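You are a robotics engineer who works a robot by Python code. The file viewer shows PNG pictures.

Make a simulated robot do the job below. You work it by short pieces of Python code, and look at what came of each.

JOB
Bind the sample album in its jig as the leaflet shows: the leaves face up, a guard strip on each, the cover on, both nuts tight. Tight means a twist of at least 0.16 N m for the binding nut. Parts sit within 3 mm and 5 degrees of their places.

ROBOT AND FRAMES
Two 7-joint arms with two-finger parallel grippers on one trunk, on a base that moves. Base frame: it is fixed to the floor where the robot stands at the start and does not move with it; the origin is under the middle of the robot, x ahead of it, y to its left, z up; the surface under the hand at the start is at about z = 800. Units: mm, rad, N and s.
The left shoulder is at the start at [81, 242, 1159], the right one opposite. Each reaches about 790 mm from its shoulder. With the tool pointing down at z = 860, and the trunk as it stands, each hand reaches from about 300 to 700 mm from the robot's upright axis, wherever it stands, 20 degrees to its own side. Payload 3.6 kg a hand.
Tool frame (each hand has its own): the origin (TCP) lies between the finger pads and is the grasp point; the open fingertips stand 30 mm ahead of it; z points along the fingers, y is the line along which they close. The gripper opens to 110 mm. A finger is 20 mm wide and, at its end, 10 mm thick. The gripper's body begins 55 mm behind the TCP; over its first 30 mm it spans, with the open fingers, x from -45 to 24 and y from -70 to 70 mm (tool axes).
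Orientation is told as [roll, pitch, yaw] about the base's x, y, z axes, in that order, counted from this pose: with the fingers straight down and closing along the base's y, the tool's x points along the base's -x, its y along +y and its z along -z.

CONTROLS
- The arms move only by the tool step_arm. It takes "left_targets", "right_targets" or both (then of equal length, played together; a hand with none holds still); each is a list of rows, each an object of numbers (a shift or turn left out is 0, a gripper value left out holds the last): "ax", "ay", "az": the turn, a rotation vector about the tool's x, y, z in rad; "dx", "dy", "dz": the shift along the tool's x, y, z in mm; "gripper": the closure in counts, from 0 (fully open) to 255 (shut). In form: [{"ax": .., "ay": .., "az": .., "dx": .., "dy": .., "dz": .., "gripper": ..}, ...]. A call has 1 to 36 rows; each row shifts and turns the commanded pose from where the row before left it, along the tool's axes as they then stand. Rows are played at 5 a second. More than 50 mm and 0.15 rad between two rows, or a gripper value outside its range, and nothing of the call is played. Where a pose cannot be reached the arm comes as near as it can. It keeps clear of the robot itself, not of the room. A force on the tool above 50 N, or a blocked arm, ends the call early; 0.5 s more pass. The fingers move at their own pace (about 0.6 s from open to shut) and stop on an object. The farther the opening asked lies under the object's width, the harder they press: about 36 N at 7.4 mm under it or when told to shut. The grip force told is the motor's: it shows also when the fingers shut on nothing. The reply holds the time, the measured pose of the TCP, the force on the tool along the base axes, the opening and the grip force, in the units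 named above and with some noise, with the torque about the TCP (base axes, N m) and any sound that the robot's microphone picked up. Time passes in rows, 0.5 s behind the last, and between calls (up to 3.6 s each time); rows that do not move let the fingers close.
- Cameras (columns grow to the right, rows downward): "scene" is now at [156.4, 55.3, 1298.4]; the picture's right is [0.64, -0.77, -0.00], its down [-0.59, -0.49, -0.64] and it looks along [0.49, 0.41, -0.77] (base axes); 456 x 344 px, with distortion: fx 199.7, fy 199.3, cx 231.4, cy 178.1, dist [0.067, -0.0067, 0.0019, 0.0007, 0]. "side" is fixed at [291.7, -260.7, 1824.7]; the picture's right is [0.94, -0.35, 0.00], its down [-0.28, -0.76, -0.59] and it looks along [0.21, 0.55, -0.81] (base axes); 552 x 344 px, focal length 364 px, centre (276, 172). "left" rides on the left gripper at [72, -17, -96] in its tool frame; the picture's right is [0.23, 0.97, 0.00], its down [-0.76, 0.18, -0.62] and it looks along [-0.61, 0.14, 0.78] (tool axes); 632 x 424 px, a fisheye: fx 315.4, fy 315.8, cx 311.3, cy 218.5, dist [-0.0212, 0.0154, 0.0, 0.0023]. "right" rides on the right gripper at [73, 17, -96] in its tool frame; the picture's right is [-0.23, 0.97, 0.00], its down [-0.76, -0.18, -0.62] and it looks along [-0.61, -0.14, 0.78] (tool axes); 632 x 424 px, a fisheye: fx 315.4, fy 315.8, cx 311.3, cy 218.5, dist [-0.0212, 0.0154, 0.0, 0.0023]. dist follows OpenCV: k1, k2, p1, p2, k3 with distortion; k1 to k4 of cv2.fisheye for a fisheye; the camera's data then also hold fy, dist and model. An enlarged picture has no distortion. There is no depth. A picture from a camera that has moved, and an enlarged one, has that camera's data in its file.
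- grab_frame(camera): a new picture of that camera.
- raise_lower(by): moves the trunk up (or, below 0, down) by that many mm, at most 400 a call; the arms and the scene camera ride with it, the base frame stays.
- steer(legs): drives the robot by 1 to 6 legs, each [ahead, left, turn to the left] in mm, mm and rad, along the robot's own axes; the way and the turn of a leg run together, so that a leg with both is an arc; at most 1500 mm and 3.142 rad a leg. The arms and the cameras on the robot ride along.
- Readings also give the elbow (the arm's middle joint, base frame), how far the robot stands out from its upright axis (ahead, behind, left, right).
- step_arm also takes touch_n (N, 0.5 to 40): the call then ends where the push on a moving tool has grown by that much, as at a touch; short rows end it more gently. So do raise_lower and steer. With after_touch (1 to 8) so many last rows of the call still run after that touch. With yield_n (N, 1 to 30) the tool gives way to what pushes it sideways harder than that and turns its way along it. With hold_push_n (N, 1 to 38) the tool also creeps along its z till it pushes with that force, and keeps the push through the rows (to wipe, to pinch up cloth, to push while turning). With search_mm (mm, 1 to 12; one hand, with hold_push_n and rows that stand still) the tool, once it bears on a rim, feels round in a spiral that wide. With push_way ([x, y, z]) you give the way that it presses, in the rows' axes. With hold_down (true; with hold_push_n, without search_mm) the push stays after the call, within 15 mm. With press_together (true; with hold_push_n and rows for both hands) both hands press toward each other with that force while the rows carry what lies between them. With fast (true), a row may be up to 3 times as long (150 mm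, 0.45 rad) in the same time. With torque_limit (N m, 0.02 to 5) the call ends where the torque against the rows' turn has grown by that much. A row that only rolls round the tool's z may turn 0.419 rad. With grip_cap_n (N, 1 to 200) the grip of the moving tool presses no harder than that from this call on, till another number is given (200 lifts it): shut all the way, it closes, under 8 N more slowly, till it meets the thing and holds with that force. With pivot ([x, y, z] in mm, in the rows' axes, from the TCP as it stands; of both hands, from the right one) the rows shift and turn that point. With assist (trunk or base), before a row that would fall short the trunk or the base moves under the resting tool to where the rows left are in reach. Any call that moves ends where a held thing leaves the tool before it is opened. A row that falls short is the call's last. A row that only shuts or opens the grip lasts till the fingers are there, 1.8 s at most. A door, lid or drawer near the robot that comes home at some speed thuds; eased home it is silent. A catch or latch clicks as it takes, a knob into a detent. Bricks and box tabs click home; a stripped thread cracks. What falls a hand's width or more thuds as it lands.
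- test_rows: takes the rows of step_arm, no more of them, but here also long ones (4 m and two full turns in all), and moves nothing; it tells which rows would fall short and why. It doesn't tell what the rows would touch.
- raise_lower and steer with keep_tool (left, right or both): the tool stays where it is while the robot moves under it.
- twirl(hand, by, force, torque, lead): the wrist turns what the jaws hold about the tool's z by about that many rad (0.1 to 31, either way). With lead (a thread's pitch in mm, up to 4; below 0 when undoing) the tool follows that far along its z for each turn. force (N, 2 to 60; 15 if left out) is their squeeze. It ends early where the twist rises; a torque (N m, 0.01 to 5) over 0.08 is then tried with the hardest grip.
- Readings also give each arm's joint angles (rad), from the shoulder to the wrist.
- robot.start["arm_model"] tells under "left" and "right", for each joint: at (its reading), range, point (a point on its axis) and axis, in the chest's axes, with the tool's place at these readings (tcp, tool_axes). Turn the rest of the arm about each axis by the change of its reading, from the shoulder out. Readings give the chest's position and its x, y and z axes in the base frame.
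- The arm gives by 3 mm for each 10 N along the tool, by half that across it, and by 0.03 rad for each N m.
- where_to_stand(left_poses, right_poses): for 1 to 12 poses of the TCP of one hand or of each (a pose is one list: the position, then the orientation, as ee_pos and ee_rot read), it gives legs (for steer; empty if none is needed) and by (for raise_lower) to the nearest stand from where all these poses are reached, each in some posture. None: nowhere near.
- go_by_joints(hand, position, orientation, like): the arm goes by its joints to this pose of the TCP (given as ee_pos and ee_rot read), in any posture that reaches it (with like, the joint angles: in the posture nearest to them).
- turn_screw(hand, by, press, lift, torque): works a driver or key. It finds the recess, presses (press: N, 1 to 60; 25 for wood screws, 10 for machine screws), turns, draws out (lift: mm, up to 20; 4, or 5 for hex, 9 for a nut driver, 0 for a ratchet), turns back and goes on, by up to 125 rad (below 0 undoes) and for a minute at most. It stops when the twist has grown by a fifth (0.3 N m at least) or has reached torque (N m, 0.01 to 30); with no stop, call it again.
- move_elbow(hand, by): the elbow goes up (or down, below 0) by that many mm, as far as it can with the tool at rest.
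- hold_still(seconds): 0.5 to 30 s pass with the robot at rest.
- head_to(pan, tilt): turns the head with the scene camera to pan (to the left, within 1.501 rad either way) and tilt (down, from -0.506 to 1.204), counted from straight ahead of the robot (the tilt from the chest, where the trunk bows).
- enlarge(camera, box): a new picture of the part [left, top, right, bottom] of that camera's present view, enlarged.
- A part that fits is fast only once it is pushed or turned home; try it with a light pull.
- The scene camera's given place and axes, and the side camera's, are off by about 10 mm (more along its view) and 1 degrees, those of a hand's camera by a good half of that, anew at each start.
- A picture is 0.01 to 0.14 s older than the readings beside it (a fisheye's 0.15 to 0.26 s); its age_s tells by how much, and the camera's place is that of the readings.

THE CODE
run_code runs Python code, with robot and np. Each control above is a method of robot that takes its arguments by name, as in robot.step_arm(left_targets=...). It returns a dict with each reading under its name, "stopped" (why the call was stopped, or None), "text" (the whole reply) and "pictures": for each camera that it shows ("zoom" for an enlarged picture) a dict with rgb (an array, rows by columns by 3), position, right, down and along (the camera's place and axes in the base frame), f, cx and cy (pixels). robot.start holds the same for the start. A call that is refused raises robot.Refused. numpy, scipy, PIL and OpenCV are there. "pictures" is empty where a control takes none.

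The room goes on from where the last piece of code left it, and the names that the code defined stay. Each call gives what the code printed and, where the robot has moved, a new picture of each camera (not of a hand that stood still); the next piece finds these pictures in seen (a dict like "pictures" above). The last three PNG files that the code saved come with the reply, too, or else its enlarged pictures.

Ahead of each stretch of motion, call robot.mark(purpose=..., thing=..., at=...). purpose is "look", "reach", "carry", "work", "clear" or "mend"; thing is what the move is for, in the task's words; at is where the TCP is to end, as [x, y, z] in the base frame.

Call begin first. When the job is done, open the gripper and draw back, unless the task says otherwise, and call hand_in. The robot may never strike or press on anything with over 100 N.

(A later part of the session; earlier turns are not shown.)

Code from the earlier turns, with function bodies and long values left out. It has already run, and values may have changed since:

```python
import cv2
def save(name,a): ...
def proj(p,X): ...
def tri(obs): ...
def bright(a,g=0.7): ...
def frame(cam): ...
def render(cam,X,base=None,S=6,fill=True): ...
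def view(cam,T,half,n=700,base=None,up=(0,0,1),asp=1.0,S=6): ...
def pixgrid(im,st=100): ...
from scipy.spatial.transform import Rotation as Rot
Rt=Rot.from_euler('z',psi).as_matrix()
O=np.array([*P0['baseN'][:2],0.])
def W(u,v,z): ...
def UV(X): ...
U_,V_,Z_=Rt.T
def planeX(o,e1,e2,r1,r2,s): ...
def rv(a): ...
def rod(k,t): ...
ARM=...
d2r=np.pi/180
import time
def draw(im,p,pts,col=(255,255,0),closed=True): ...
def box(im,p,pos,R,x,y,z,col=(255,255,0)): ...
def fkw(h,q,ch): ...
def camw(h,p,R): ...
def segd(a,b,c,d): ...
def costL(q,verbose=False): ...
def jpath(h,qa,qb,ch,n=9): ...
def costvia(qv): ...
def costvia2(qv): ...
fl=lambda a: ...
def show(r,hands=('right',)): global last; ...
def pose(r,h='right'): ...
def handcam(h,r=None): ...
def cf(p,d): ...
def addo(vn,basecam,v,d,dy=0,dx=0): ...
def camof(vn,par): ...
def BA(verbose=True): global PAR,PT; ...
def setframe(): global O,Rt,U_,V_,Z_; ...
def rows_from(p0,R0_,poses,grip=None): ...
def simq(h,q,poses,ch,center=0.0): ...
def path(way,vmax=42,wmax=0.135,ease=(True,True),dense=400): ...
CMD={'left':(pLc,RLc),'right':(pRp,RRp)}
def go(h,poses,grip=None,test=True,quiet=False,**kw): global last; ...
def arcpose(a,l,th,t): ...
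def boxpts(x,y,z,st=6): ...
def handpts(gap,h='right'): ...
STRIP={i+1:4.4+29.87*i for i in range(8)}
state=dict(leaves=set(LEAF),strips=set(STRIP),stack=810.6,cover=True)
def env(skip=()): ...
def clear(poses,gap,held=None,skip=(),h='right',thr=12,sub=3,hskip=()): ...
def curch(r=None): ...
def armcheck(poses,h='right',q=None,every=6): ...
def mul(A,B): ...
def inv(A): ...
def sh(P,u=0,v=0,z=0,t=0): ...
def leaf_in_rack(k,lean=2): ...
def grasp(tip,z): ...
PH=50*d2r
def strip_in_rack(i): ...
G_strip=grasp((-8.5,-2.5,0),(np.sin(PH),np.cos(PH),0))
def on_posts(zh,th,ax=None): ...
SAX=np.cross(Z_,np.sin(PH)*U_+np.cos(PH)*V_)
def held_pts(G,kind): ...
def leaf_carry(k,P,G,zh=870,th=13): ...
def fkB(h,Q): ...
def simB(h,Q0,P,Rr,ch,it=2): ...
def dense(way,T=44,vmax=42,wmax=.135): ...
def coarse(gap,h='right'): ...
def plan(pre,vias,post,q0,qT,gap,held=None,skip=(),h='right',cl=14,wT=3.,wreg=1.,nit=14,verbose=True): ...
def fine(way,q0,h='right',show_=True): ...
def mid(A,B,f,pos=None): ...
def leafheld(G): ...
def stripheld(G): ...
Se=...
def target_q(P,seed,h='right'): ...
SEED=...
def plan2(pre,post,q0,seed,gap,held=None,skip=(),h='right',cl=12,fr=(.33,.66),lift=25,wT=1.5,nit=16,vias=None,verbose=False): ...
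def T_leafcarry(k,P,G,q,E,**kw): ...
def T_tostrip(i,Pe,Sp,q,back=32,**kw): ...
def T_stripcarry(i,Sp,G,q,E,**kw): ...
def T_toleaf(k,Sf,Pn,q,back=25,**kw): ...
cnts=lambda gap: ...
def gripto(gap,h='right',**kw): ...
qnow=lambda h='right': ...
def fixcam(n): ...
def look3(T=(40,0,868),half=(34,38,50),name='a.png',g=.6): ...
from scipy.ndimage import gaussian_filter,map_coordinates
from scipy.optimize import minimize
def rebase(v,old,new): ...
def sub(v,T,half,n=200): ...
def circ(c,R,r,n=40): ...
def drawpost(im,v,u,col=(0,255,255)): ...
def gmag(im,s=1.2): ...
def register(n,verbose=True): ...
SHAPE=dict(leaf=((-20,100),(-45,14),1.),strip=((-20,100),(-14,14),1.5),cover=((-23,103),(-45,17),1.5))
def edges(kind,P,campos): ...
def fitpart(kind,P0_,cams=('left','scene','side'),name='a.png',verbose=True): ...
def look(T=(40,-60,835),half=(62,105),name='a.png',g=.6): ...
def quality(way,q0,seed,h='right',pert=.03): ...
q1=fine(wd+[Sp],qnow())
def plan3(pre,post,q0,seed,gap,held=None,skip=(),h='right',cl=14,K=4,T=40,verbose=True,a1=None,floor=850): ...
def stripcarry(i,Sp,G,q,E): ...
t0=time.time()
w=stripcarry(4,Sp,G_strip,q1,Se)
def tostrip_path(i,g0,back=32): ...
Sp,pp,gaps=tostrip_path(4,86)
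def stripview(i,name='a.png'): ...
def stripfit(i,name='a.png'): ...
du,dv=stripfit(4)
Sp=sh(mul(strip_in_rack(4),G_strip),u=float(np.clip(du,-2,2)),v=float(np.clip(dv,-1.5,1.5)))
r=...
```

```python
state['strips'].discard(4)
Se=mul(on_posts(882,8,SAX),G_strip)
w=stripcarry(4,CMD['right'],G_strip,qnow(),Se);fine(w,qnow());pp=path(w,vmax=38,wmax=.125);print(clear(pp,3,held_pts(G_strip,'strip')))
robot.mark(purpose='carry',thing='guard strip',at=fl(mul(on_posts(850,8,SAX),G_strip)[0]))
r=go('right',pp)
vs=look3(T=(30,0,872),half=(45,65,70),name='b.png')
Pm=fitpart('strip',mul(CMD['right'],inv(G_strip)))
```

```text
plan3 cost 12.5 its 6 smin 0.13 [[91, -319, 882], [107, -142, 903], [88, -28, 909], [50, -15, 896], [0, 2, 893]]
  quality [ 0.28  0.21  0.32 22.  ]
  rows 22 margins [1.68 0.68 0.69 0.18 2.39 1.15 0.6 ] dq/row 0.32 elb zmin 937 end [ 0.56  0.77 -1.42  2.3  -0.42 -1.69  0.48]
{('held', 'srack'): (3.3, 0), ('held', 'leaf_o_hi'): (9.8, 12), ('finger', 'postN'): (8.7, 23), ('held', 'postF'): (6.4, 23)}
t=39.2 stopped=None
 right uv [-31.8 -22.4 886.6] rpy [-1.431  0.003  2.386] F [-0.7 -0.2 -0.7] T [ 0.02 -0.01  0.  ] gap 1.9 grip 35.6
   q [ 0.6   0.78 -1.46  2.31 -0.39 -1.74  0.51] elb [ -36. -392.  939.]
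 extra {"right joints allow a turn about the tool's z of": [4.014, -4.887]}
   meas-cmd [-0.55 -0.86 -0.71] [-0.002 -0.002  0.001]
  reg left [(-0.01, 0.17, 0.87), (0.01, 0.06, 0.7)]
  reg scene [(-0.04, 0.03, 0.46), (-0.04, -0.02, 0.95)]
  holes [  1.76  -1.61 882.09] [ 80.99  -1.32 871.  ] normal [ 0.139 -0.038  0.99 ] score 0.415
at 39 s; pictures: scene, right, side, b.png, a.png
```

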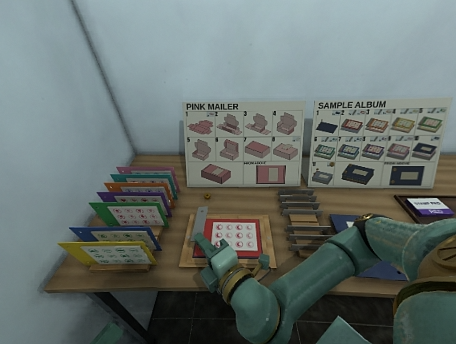

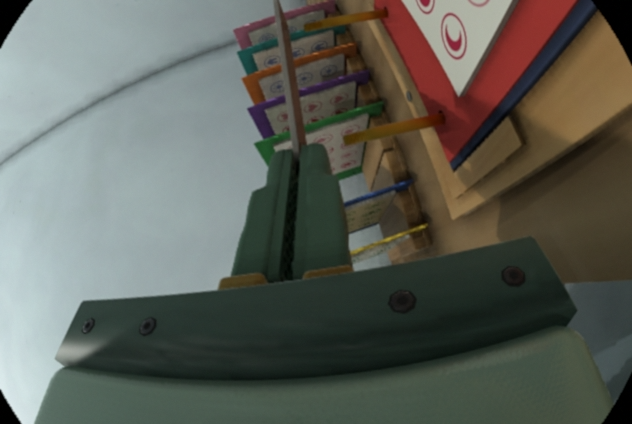

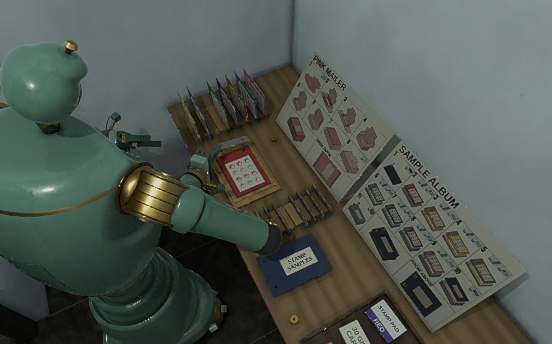

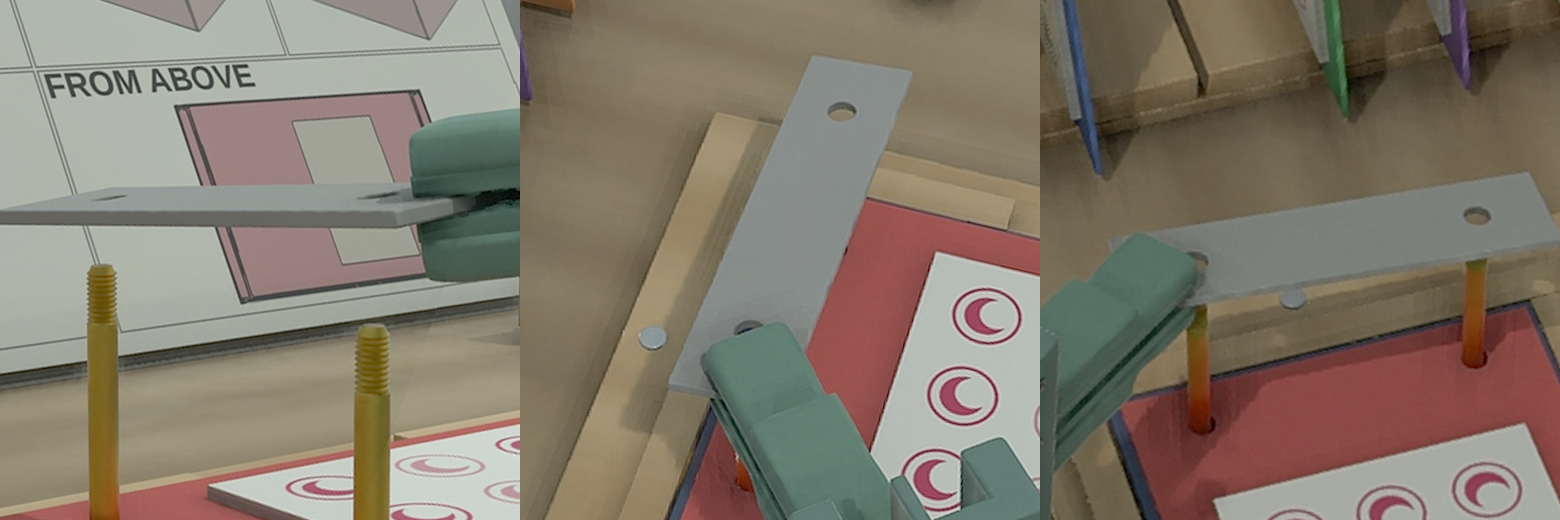

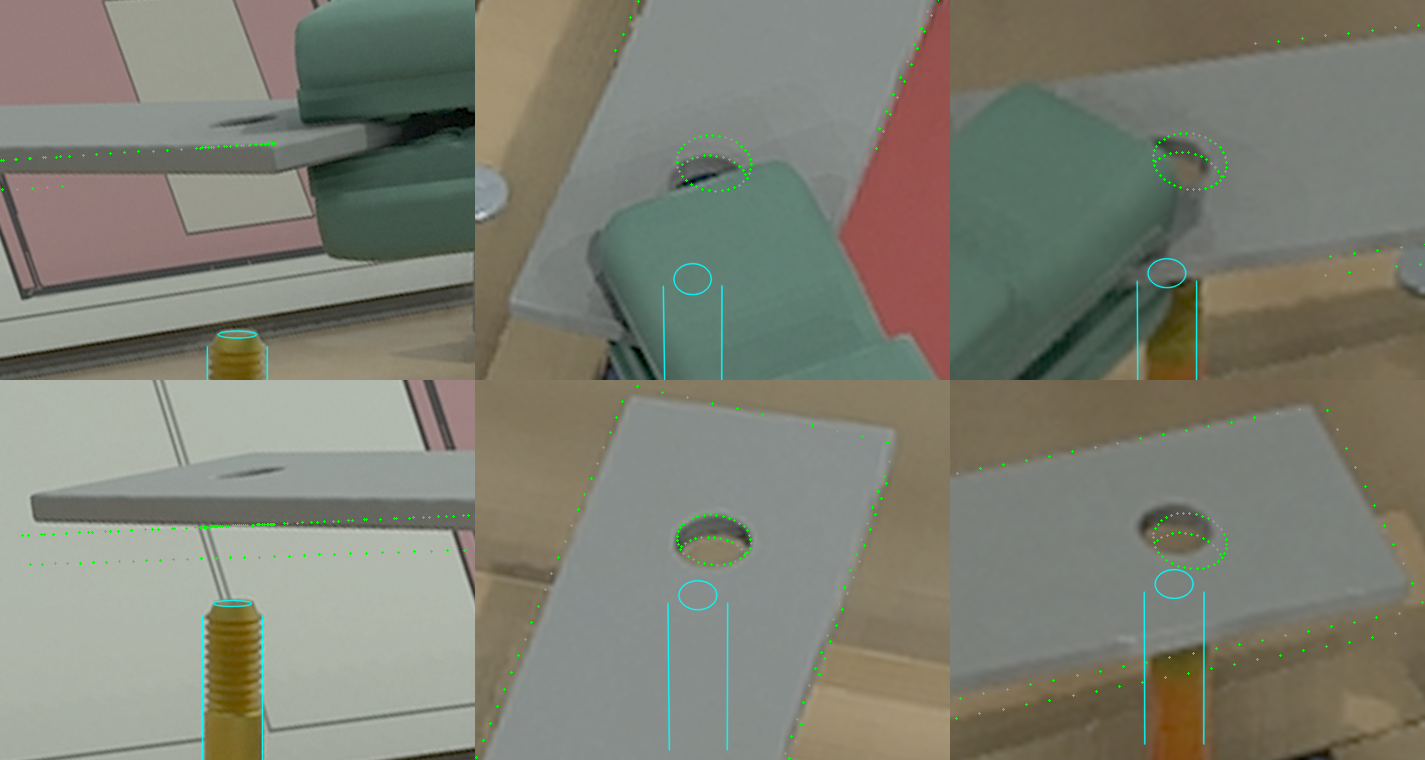

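```python
_edges0=edges
def edges(kind,P,campos):
    pts,tan,wt=_edges0(kind,P,campos)
    if kind=='strip':
        t=1.5;o=P[1].T@(campos-P[0]);s=np.linspace(-18,7,10);ex=[np.stack([s,0*s+14,0*s+t],1)]+([np.stack([s,0*s+14,0*s-t],1)] if o[1]>14 else [])
        ex=np.vstack(ex);pts=np.vstack([pts,ex]);tan=np.vstack([tan,np.tile([1.,0,0],(len(ex),1))]);wt=np.r_[wt,np.full(len(ex),.6)]
        # drop what the upper finger hides
        d=o-pts;hid=np.zeros(len(pts),bool)
        for zz in(3,7,11):
            X=pts+d*((zz-pts[:,2:])/d[:,2:]);T=(X-G_strip[0])@G_strip[1];hid|=(abs(T[:,0])<11)&(T[:,2]<31)
        if o[2]>25: pts,tan,wt=pts[~hid],tan[~hid],wt[~hid]
    return pts,tan,wt
def fitpart(kind,P0_,cams=('left','scene','side'),name='a.png',verbose=False,wrot=2e-3):
    C={n:register(n,verbose) for n in cams};T=P0_[0]+P0_[1]@[40,-5,0]
    V={n:view(n,T,72,n=576 if n!='left' else 864,base=C[n]) for n in cams};ppm={n:(4 if n!='left' else 6) for n in cams}
    ED={n:edges(kind,P0_,C[n]['position']) for n in cams}
    def pose_of(x):
        R=rv(x[3:]/60)@P0_[1];return P0_[0]+P0_[1]@[40,0,0]+x[:3]-R@[40,0,0],R
    GG={}
    for sig in(1.2,.6,.3):
        GG[sig]={}
        for n in cams:
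            f=np.sqrt(V[n]['rgb'].astype(np.float32)/255);s=sig*ppm[n]
            GG[sig][n]=[[gaussian_filter(f[...,c],s,order=o)*s for c in range(3)] for o in((0,1),(1,0))]
    def score(x,sig,cs,wr):
        p,R=pose_of(x);tot=0;G=GG[sig]
        for n in cs:
            pts,tan,wt=ED[n];X=p+pts@R.T;uv=proj(V[n],X);t2=proj(V[n],X+tan@R.T*.1)-uv;t2/=np.linalg.norm(t2,axis=1,keepdims=True)+1e-9
            g2=sum((map_coordinates(G[n][0][c],uv.T[::-1],order=1)*t2[:,1]-map_coordinates(G[n][1][c],uv.T[::-1],order=1)*t2[:,0])**2 for c in range(3))
            tot+=(wt*(g2+1e-5)**.3).sum()/wt.sum()
        return -tot+wr*(x[3:]**2).sum()
    g=np.arange(-4.5,4.6,1.5);grid=np.array([[a,b,c,0,0,0] for a in g for b in g for c in g]);sc=np.array([score(x,1.2,cams,0) for x in grid]);best=None
    for x in grid[np.argsort(sc)[:3]]:
        for sig in(.6,.3):
            s=minimize(score,x,args=(sig,cams,wrot*(4 if sig>.5 else 1)),method='Nelder-Mead',options=dict(initial_simplex=np.vstack([x,x+np.eye(6)*sig]),xatol=.01,fatol=1e-5,maxfev=400));x=s.x
        if best is None or s.fun<best.fun: best=s
    P=pose_of(best.x);rows=[]
    for hx in(0,80):
        row=[]
        for n in cams:
            s_=view(n,P[0]+P[1]@[hx,0,0]-[0,0,3],17,n=255,base=C[n],asp=1.4);im=bright(s_['rgb'],.6);pts,_,_=edges(kind,P,C[n]['position'])
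            for uv in proj(s_,P[0]+pts@P[1].T): cv2.circle(im,tuple(np.round(uv).astype(int)),1,(0,255,0),-1)
            drawpost(im,s_,hx);row.append(im)
        rows.append(np.hstack(row))
    save(name,np.vstack(rows))
    print('  holes',UV(P[0]).round(2),UV(P[0]+P[1]@[80,0,0]).round(2),'normal',(P[1][:,2]@Rt).round(3),'score %.3f'%-best.fun)
    return P
Pm=fitpart('strip',mul(CMD['right'],inv(G_strip)))
```

```text
holes [ -0.62  -1.88 882.18] [ 78.93  -1.97 873.79] normal [0.104 0.095 0.99 ] score 0.488
at 39 s; pictures: a.png
```

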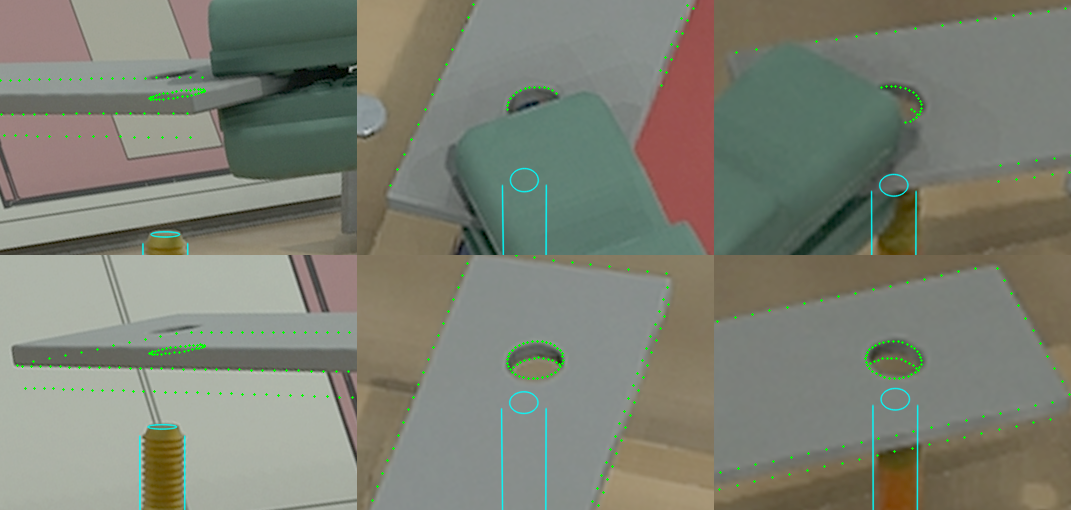

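```python
C={n:register(n) for n in('left','scene','side')}
TV={n:view(n,W(80,0,874),26,n=520,base=C[n]) for n in C}
save('a.png',np.hstack([pixgrid(bright(v['rgb'],.6)) for v in TV.values()]))
```

```text
reg left [(-0.01, 0.17, 0.87), (0.01, 0.06, 0.7)]
  reg scene [(-0.04, 0.04, 0.47), (-0.03, -0.03, 0.94)]
at 39 s; pictures: a.png
```

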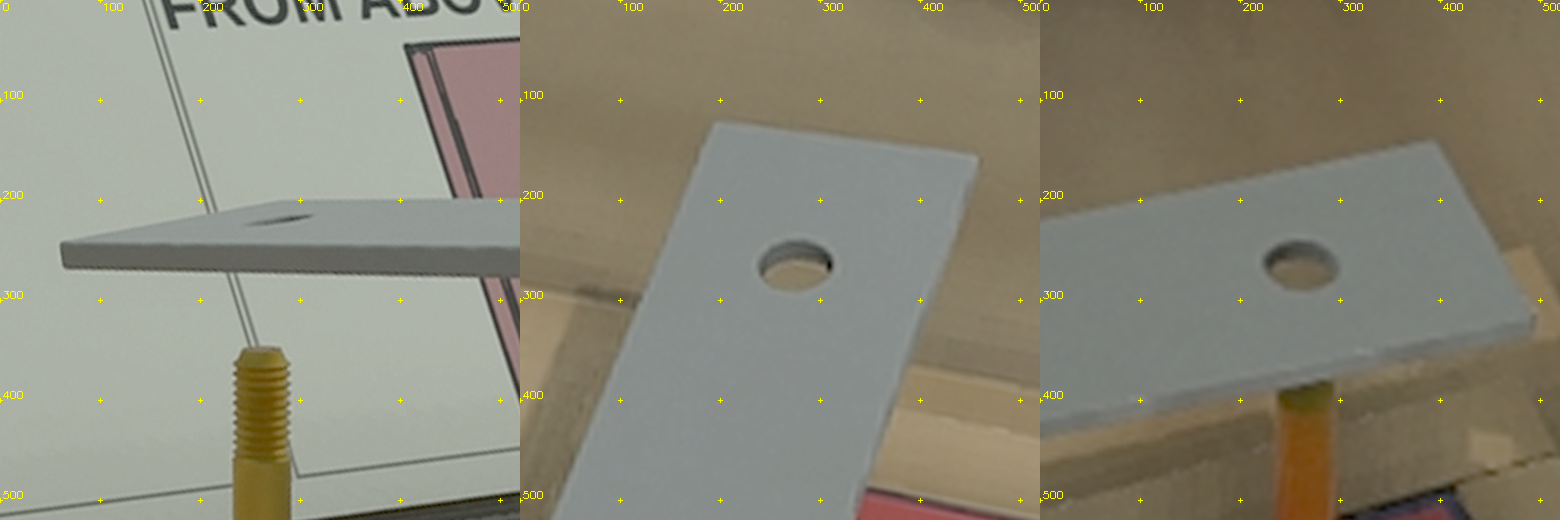

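```python
for nm,pk in(('hole',[(279,220),(276,266),(261,266)]),('corner',[(60,242),(193,121),(395,140)])):
    ob=[(TV[n],*p) for n,p in zip(TV,pk)];X,rr=tri(ob);print(nm,UV(X).round(2),np.round(rr,2))
    for a,b in((0,1),(0,2),(1,2)): X,rr=tri([ob[a],ob[b]]);print('   ',a,b,UV(X).round(2),np.round(rr,2))
for n in C: print(n,UV(C[n]['position']).round())
```

```text
hole [ 78.68  -2.27 876.92] [1.3  1.12 0.77]
    0 1 [ 77.68  -1.74 877.57] [1.01 1.01]
    0 2 [ 79.35  -2.61 877.39] [0.83 0.83]
    1 2 [ 79.34  -1.71 874.77] [0.3 0.3]
corner [ 98.25  11.58 873.52] [1.34 1.16 0.84]
    0 1 [ 97.09  12.12 874.24] [1.01 1.01]
    0 2 [ 98.95  11.22 873.99] [0.86 0.86]
    1 2 [ 99.07  12.26 871.18] [0.29 0.29]
left [-264.  227.  930.]
scene [-286.  -96. 1317.]
side [-210. -772. 1823.]
at 39 s; pictures: none, as the robot has not moved
```

```python
print([frame(n).get('age_s') for n in('left','scene','side')])
r=robot.hold_still(seconds=0.5);show(r)
Pm=fitpart('strip',mul(CMD['right'],inv(G_strip)))
```

```text
[0.212, 0.027, 0.115]
t=39.7 stopped=None
 right uv [-31.4 -22.2 887.1] rpy [-1.431  0.003  2.386] F [ 0.2 -0.1 -0.2] T [-0.01  0.01  0.02] gap 1.9 grip 35.7
   q [ 0.6   0.78 -1.46  2.32 -0.39 -1.74  0.51] elb [ -36. -392.  939.]
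 extra {'left_mean force': [0.0, 0.01, 0.16], 'right_mean force': [0.02, 0.08, 0.45]}
  holes [ -0.17  -1.58 881.78] [ 79.39  -1.61 873.37] normal [0.105 0.088 0.991] score 0.595
at 40 s; pictures: scene, side, a.png
```

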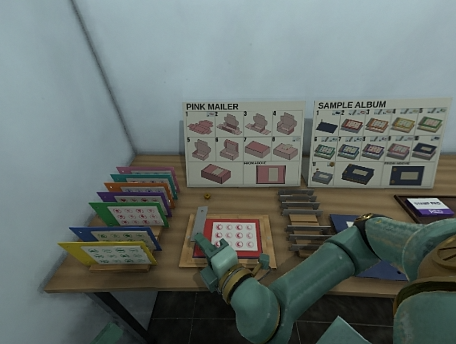

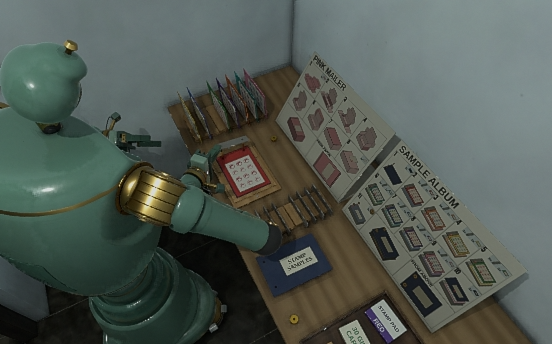

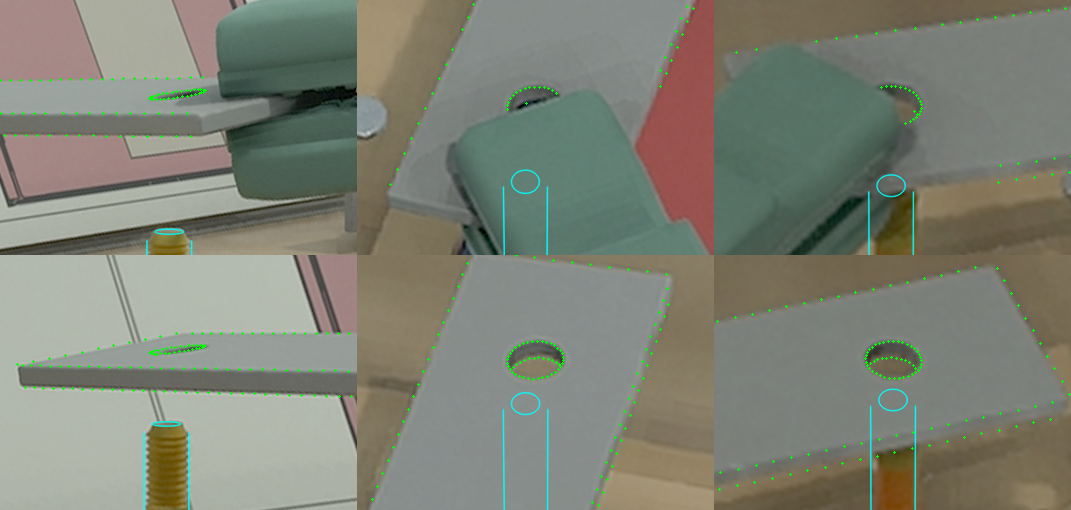

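```python
SHAPE['strip']=((-20,100),(-14,14),1.4)
def on_posts(zh,th,ax=None):
    R=rod(-U_ if ax is None else ax,th*d2r)@Rt;e=R[:,0]@Rt;R=rod(Z_,-np.arctan2(e[1],e[0]))@R;e=R[:,0]@Rt
    return W(40-40*e[0],0,zh),R
def thread(Pm,th,ax,z1,zend,th2=None,touch=3.5):
    Ge=mul(inv(Pm),CMD['right']);th2=th if th2 is None else th2
    p1=path([CMD['right'],mul(on_posts(z1,th,ax),Ge)],vmax=3,ease=(False,False))
    w=[p1[-1],mul(on_posts(max(z1-16,zend+2),th,ax),Ge),mul(on_posts(zend,th2,ax),Ge)]
    pp=p1+[p1[-1]]*0+path(w,vmax=5,ease=(True,True));print(len(pp),clear(pp[-1:],4,thr=8))
    return go('right',pp,touch_n=touch),Ge
r,Ge=thread(Pm,8,SAX,877.5,851);look(T=(30,-20,835),half=(55,75))
```

```text
10 {('finger', 'postN'): (1.6, 0), ('body', 'table'): (6.0, 0)}
t=42.1 stopped=None
 right uv [-30.1 -20.3 857.2] rpy [-1.431  0.003  2.388] F [-0.7 -1.   0.2] T [-0.   -0.03 -0.01] gap 1.9 grip 36.5
   q [ 0.58  0.76 -1.48  2.21 -0.46 -1.69  0.56] elb [ -38. -391.  932.]
 extra {"right joints allow a turn about the tool's z of": [3.84, -4.887]}
   meas-cmd [ 0.69 -0.31  0.6 ] [-0.001 -0.003  0.002]
at 42 s; pictures: scene, right, side, a.png
```

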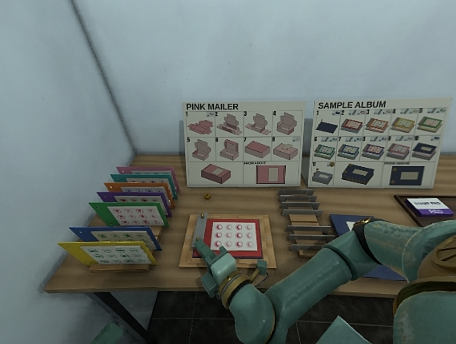

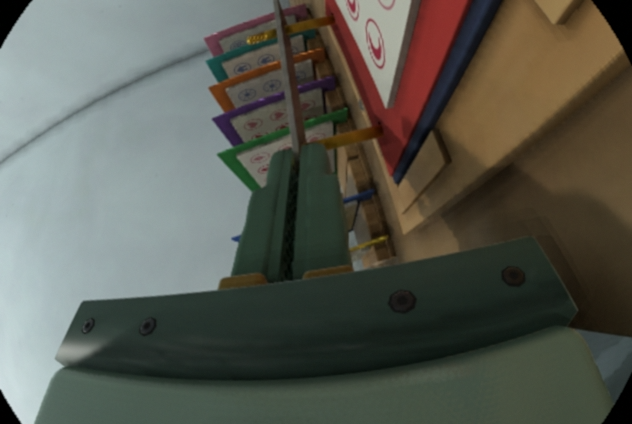

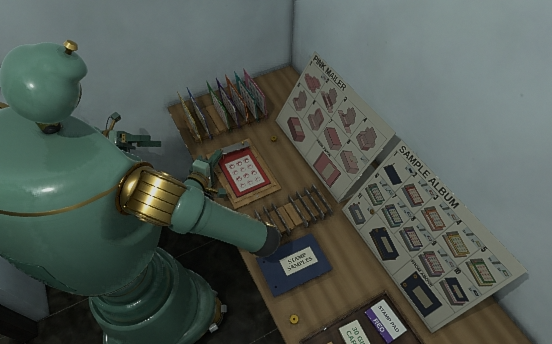

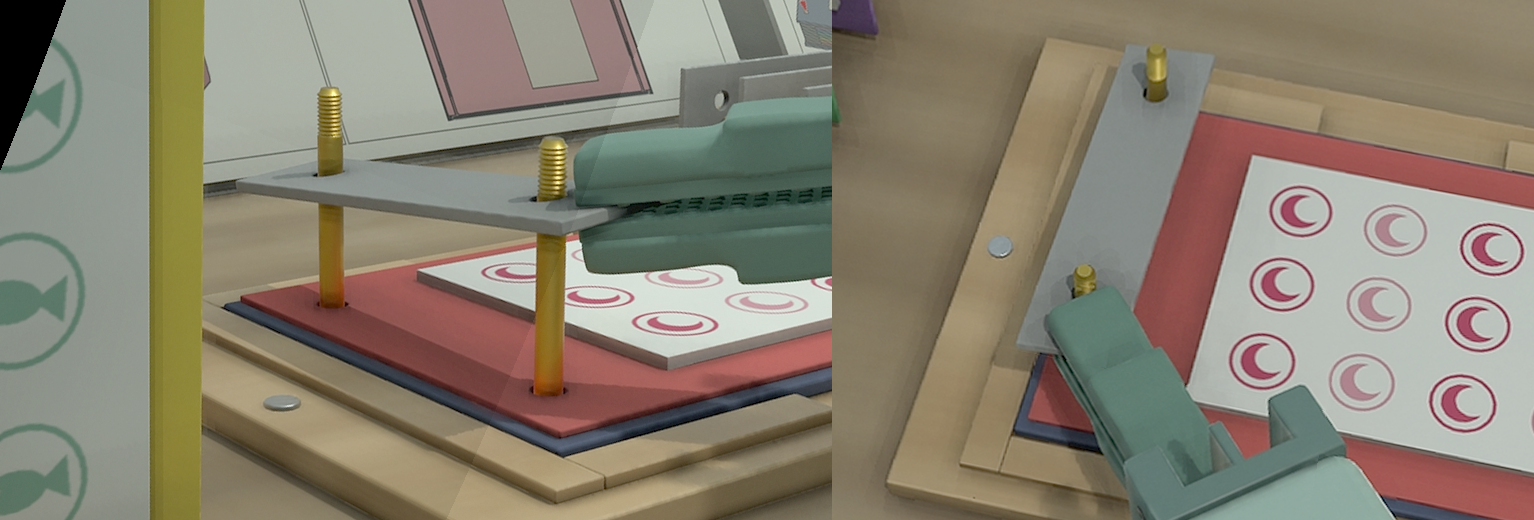

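```python
robot.mark(purpose='clear',thing='guard strip',at=fl(sh(CMD['right'],t=-25)[0]))
r=go('right',[CMD['right']]*3,grip=[cnts(g) for g in(12,30,48)],test=False);look(T=(30,-20,835),half=(55,75))
```

```text
t=43.5 stopped=None
 right uv [-30.1 -20.3 857.2] rpy [-1.426  0.004  2.386] F [ 0.6 -0.1 -0.6] T [-0.02 -0.05  0.  ] gap 48.2 grip 0.0
   q [ 0.58  0.76 -1.48  2.21 -0.46 -1.68  0.56] elb [ -38. -391.  932.]
 extra {'left_mean force': [-0.19, -0.13, -0.05], 'right_mean force': [-0.28, -0.13, 0.11], "right joints allow a turn about the tool's z of": [3.84, -4.887]}
   meas-cmd [ 0.69 -0.31  0.6 ] [-0.005 -0.     0.   ]
at 44 s; pictures: scene, right, side, a.png
```

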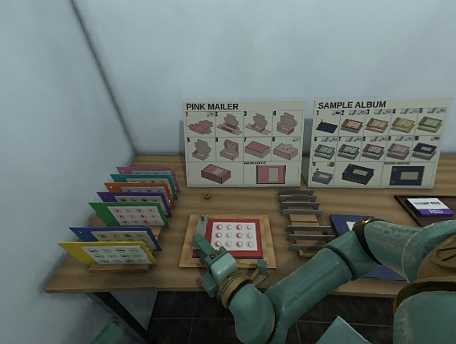

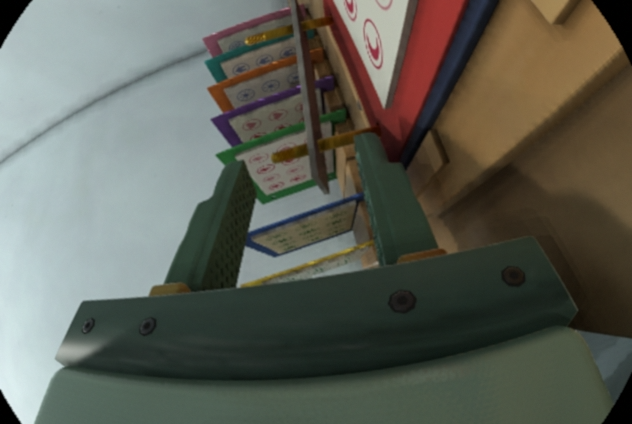

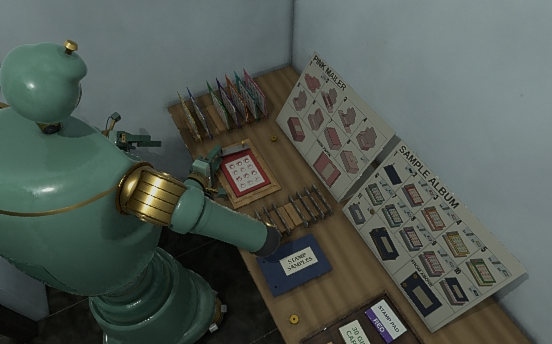

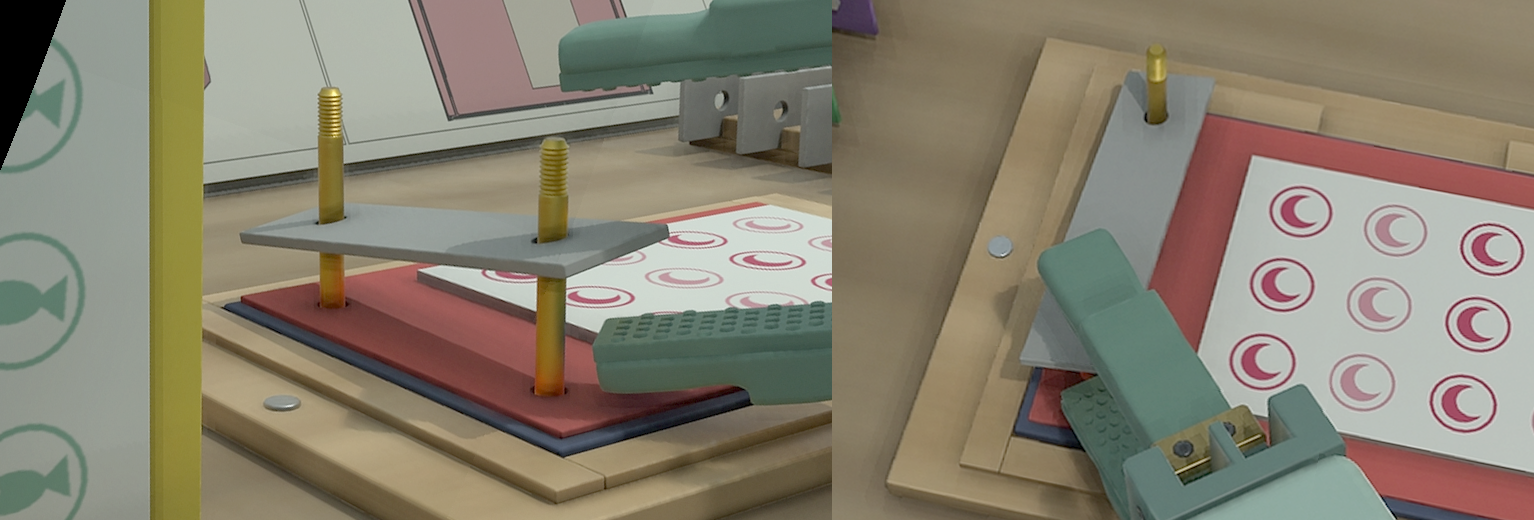

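```python
r=robot.hold_still(seconds=1.0);last=r
Pw=fitpart('strip',(W(0,0,841),rod(-U_,12*d2r)@rod(V_,7*d2r)@Rt),wrot=1e-4,name='b.png');look(T=(30,-20,835),half=(55,75))
```

```text
holes [  1.04   0.27 843.43] [ 80.24   0.49 832.16] normal [0.139 0.139 0.98 ] score 0.634
at 45 s; pictures: scene, side, b.png, a.png
```

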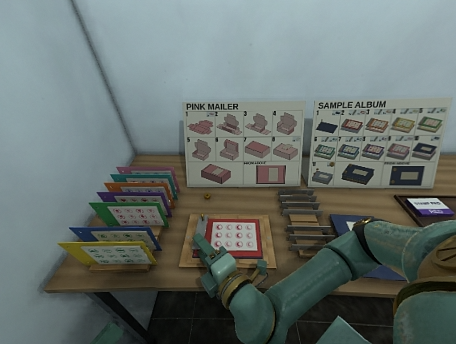

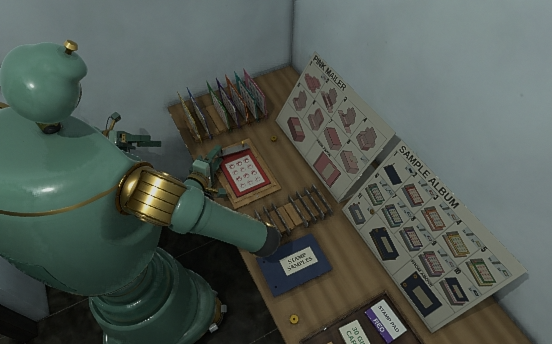

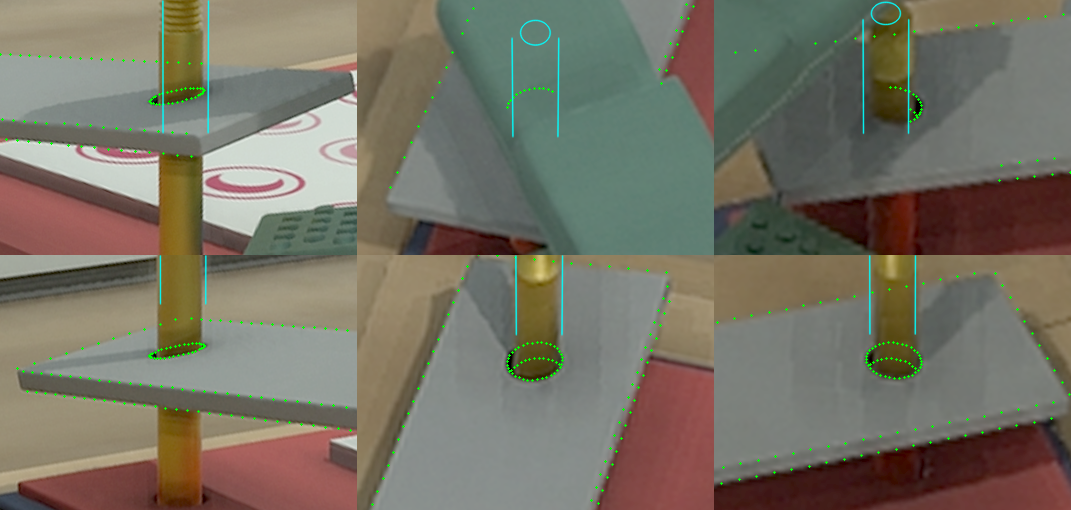

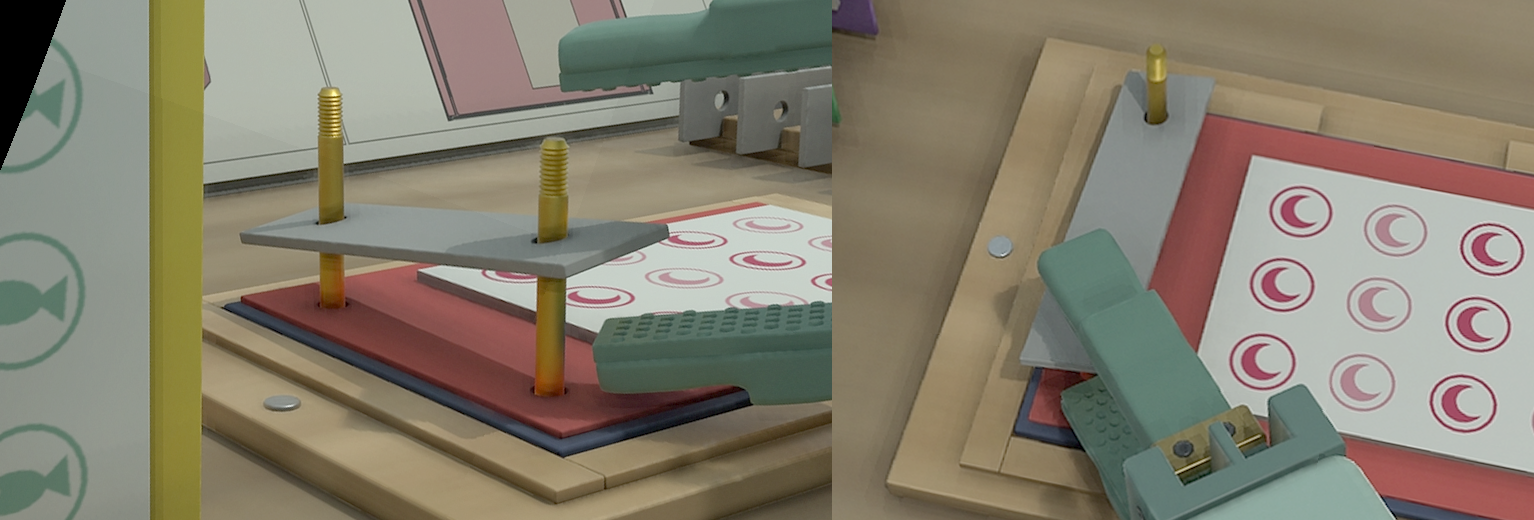

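```python
ZF=np.sin(PH)*U_+np.cos(PH)*V_
def tip_pose(zc,th,back,off):
    R=rod(SAX,th*d2r)@Rt@G_strip[1];return W(-8.5,-2.5,zc)-back*ZF+off-30*R[:,2],R
# offset of the commanded hand from the nominal one, as measured at threading
OFFS=mul(on_posts(851,8,SAX),Ge)[0]-mul(on_posts(851,8,SAX),G_strip)[0];print(OFFS@Rt)
Pf=tip_pose(830.8,22,4,OFFS);A=CMD['right']
pp=[A]+[mid(A,Pf,f) for f in(.15,.35,.55,.75,.9,1)];gaps=[40,33,26,19,13,12,12]
print(clear(pp,[48,42,35,28,21,15,12],thr=8))
robot.mark(purpose='mend',thing='guard strip',at=fl(Pf[0]))
r=go('right',pp,grip=[cnts(g) for g in gaps],touch_n=7);look(T=(30,-20,835),half=(55,75))
```

```text
[0.08  1.721 0.298]
{('finger', 'rim'): (5.7, 6), ('finger', 'stack'): (4.0, 6), ('finger', 'postN'): (-0.4, 3), ('body', 'table'): (6.0, 0)}
t=46.8 stopped=None
 right uv [-31.5 -20.2 842. ] rpy [-1.189  0.002  2.386] F [-0.2 -0.4  0.1] T [0.   0.02 0.03] gap 12.1 grip 0.0
   q [ 0.6   0.76 -1.42  2.28 -0.14 -1.7   0.45] elb [ -35. -392.  938.]
 extra {"right joints allow a turn about the tool's z of": [4.014, -4.712]}
   meas-cmd [ 1.3   1.01 -0.34] [-0.    -0.003  0.001]
at 47 s; pictures: scene, right, side, a.png
```

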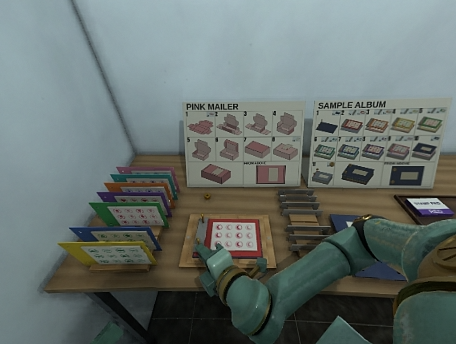

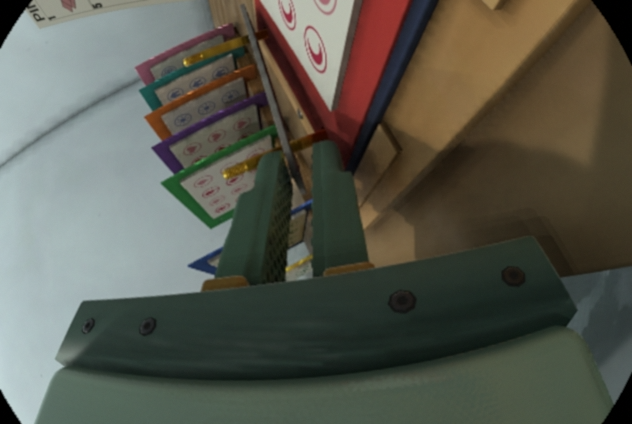

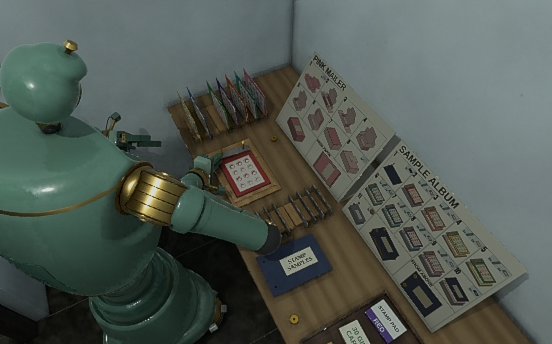

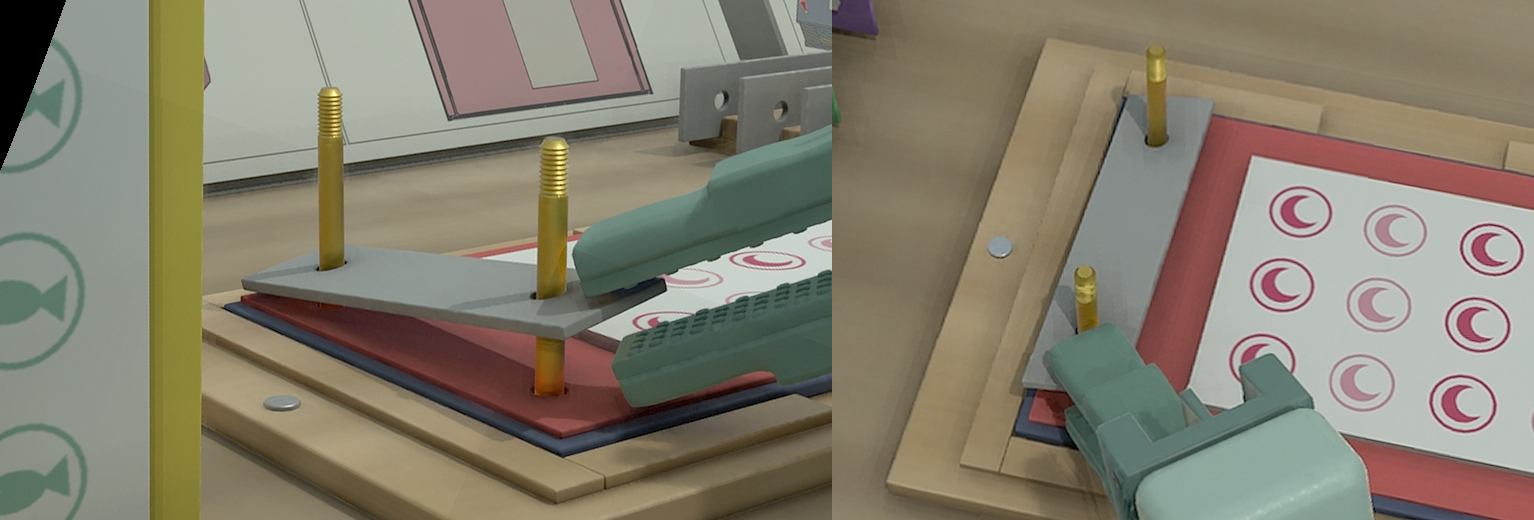

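```python
Pw=fitpart('strip',(W(0,0,831),rod(-U_,10*d2r)@rod(V_,7.5*d2r)@Rt),wrot=1e-4,name='b.png')
c=handcam('right');v=view('right',W(-8,-3,825),24,n=600,base=c,asp=1.3);im=bright(v['rgb'],.5);g=6
for k in(1,-1): box(im,v,*pose(last),(-10,10),(k*g,k*(g+10)),(30,8),(255,0,0))
v2=view('left',W(-10,-3,825),24,n=600,base=register('left'),asp=1.3);im2=bright(v2['rgb'],.6)
for k in(1,-1): box(im2,v2,*pose(last),(-10,10),(k*g,k*(g+10)),(30,8),(255,0,0))
save('a.png',np.hstack([im,im2]))
```

```text
holes [  0.93   0.31 832.09] [ 80.17   0.45 821.05] normal [0.136 0.174 0.975] score 0.676
  reg left [(-0.19, 0.04, 0.93), (-0.05, -0.05, 0.7)]
at 47 s; pictures: b.png, a.png
```

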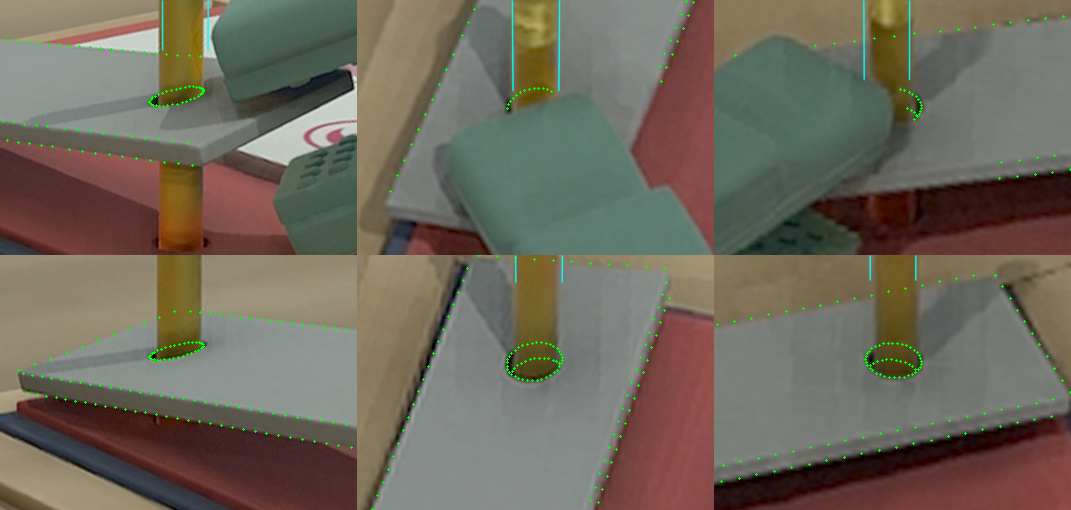

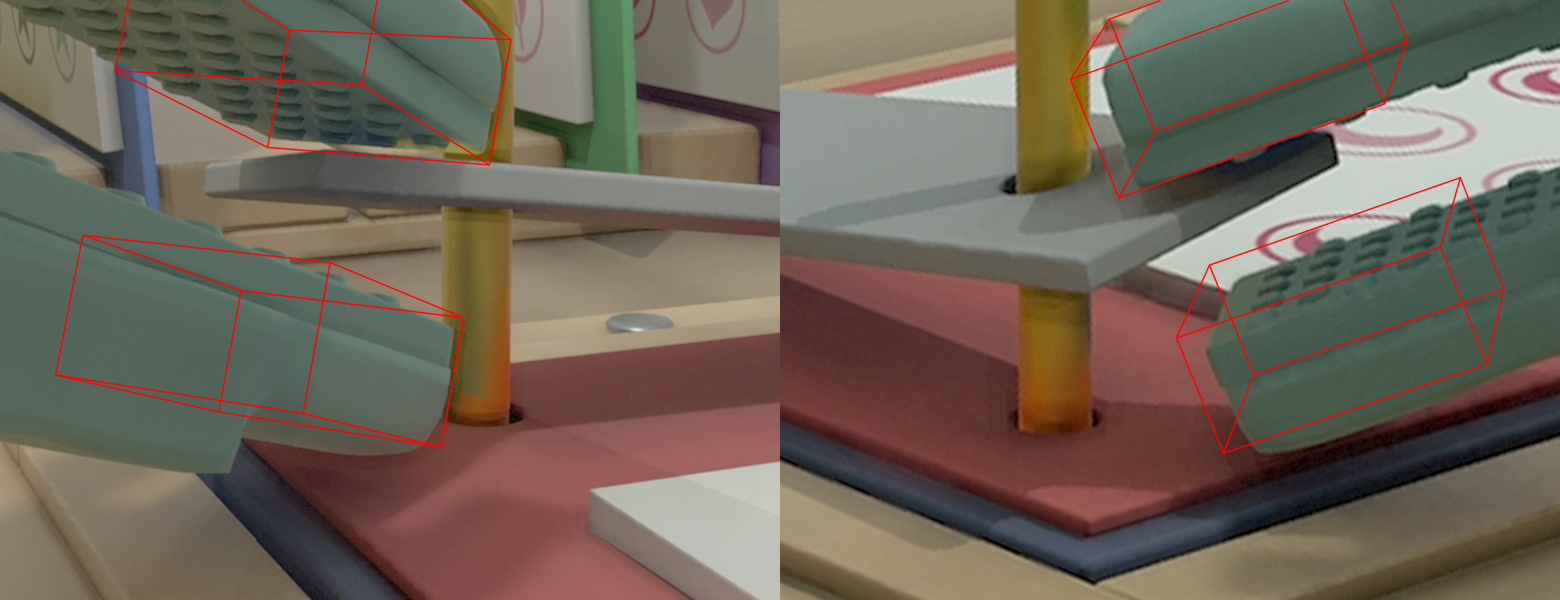

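```python
A=CMD['right'];Pf=sh(A,z=-4.5)
r=go('right',[A,mid(A,Pf,.5),Pf,Pf],grip=[cnts(g) for g in(6,6,6,6)],touch_n=7,test=False)
Pw=fitpart('strip',(W(0,0,825),rod(-U_,8*d2r)@rod(V_,5*d2r)@Rt),wrot=1e-4,name='b.png');look(T=(30,-20,835),half=(55,75))
```

```text
t=48.3 stopped=None
 right uv [-33.1 -19.7 838.9] rpy [-1.187  0.002  2.386] F [0.  0.1 0.4] T [-0.02  0.03  0.  ] gap 6.2 grip 0.1
   q [ 0.59  0.76 -1.43  2.27 -0.15 -1.7   0.45] elb [ -37. -391.  937.]
 extra {"right joints allow a turn about the tool's z of": [4.014, -4.712]}
   meas-cmd [-0.36  1.51  1.06] [-0.001 -0.001  0.001]
  holes [  0.9    0.62 825.42] [ 80.52   0.79 817.61] normal [0.097 0.099 0.99 ] score 0.675
at 48 s; pictures: scene, right, side, b.png, a.png
```

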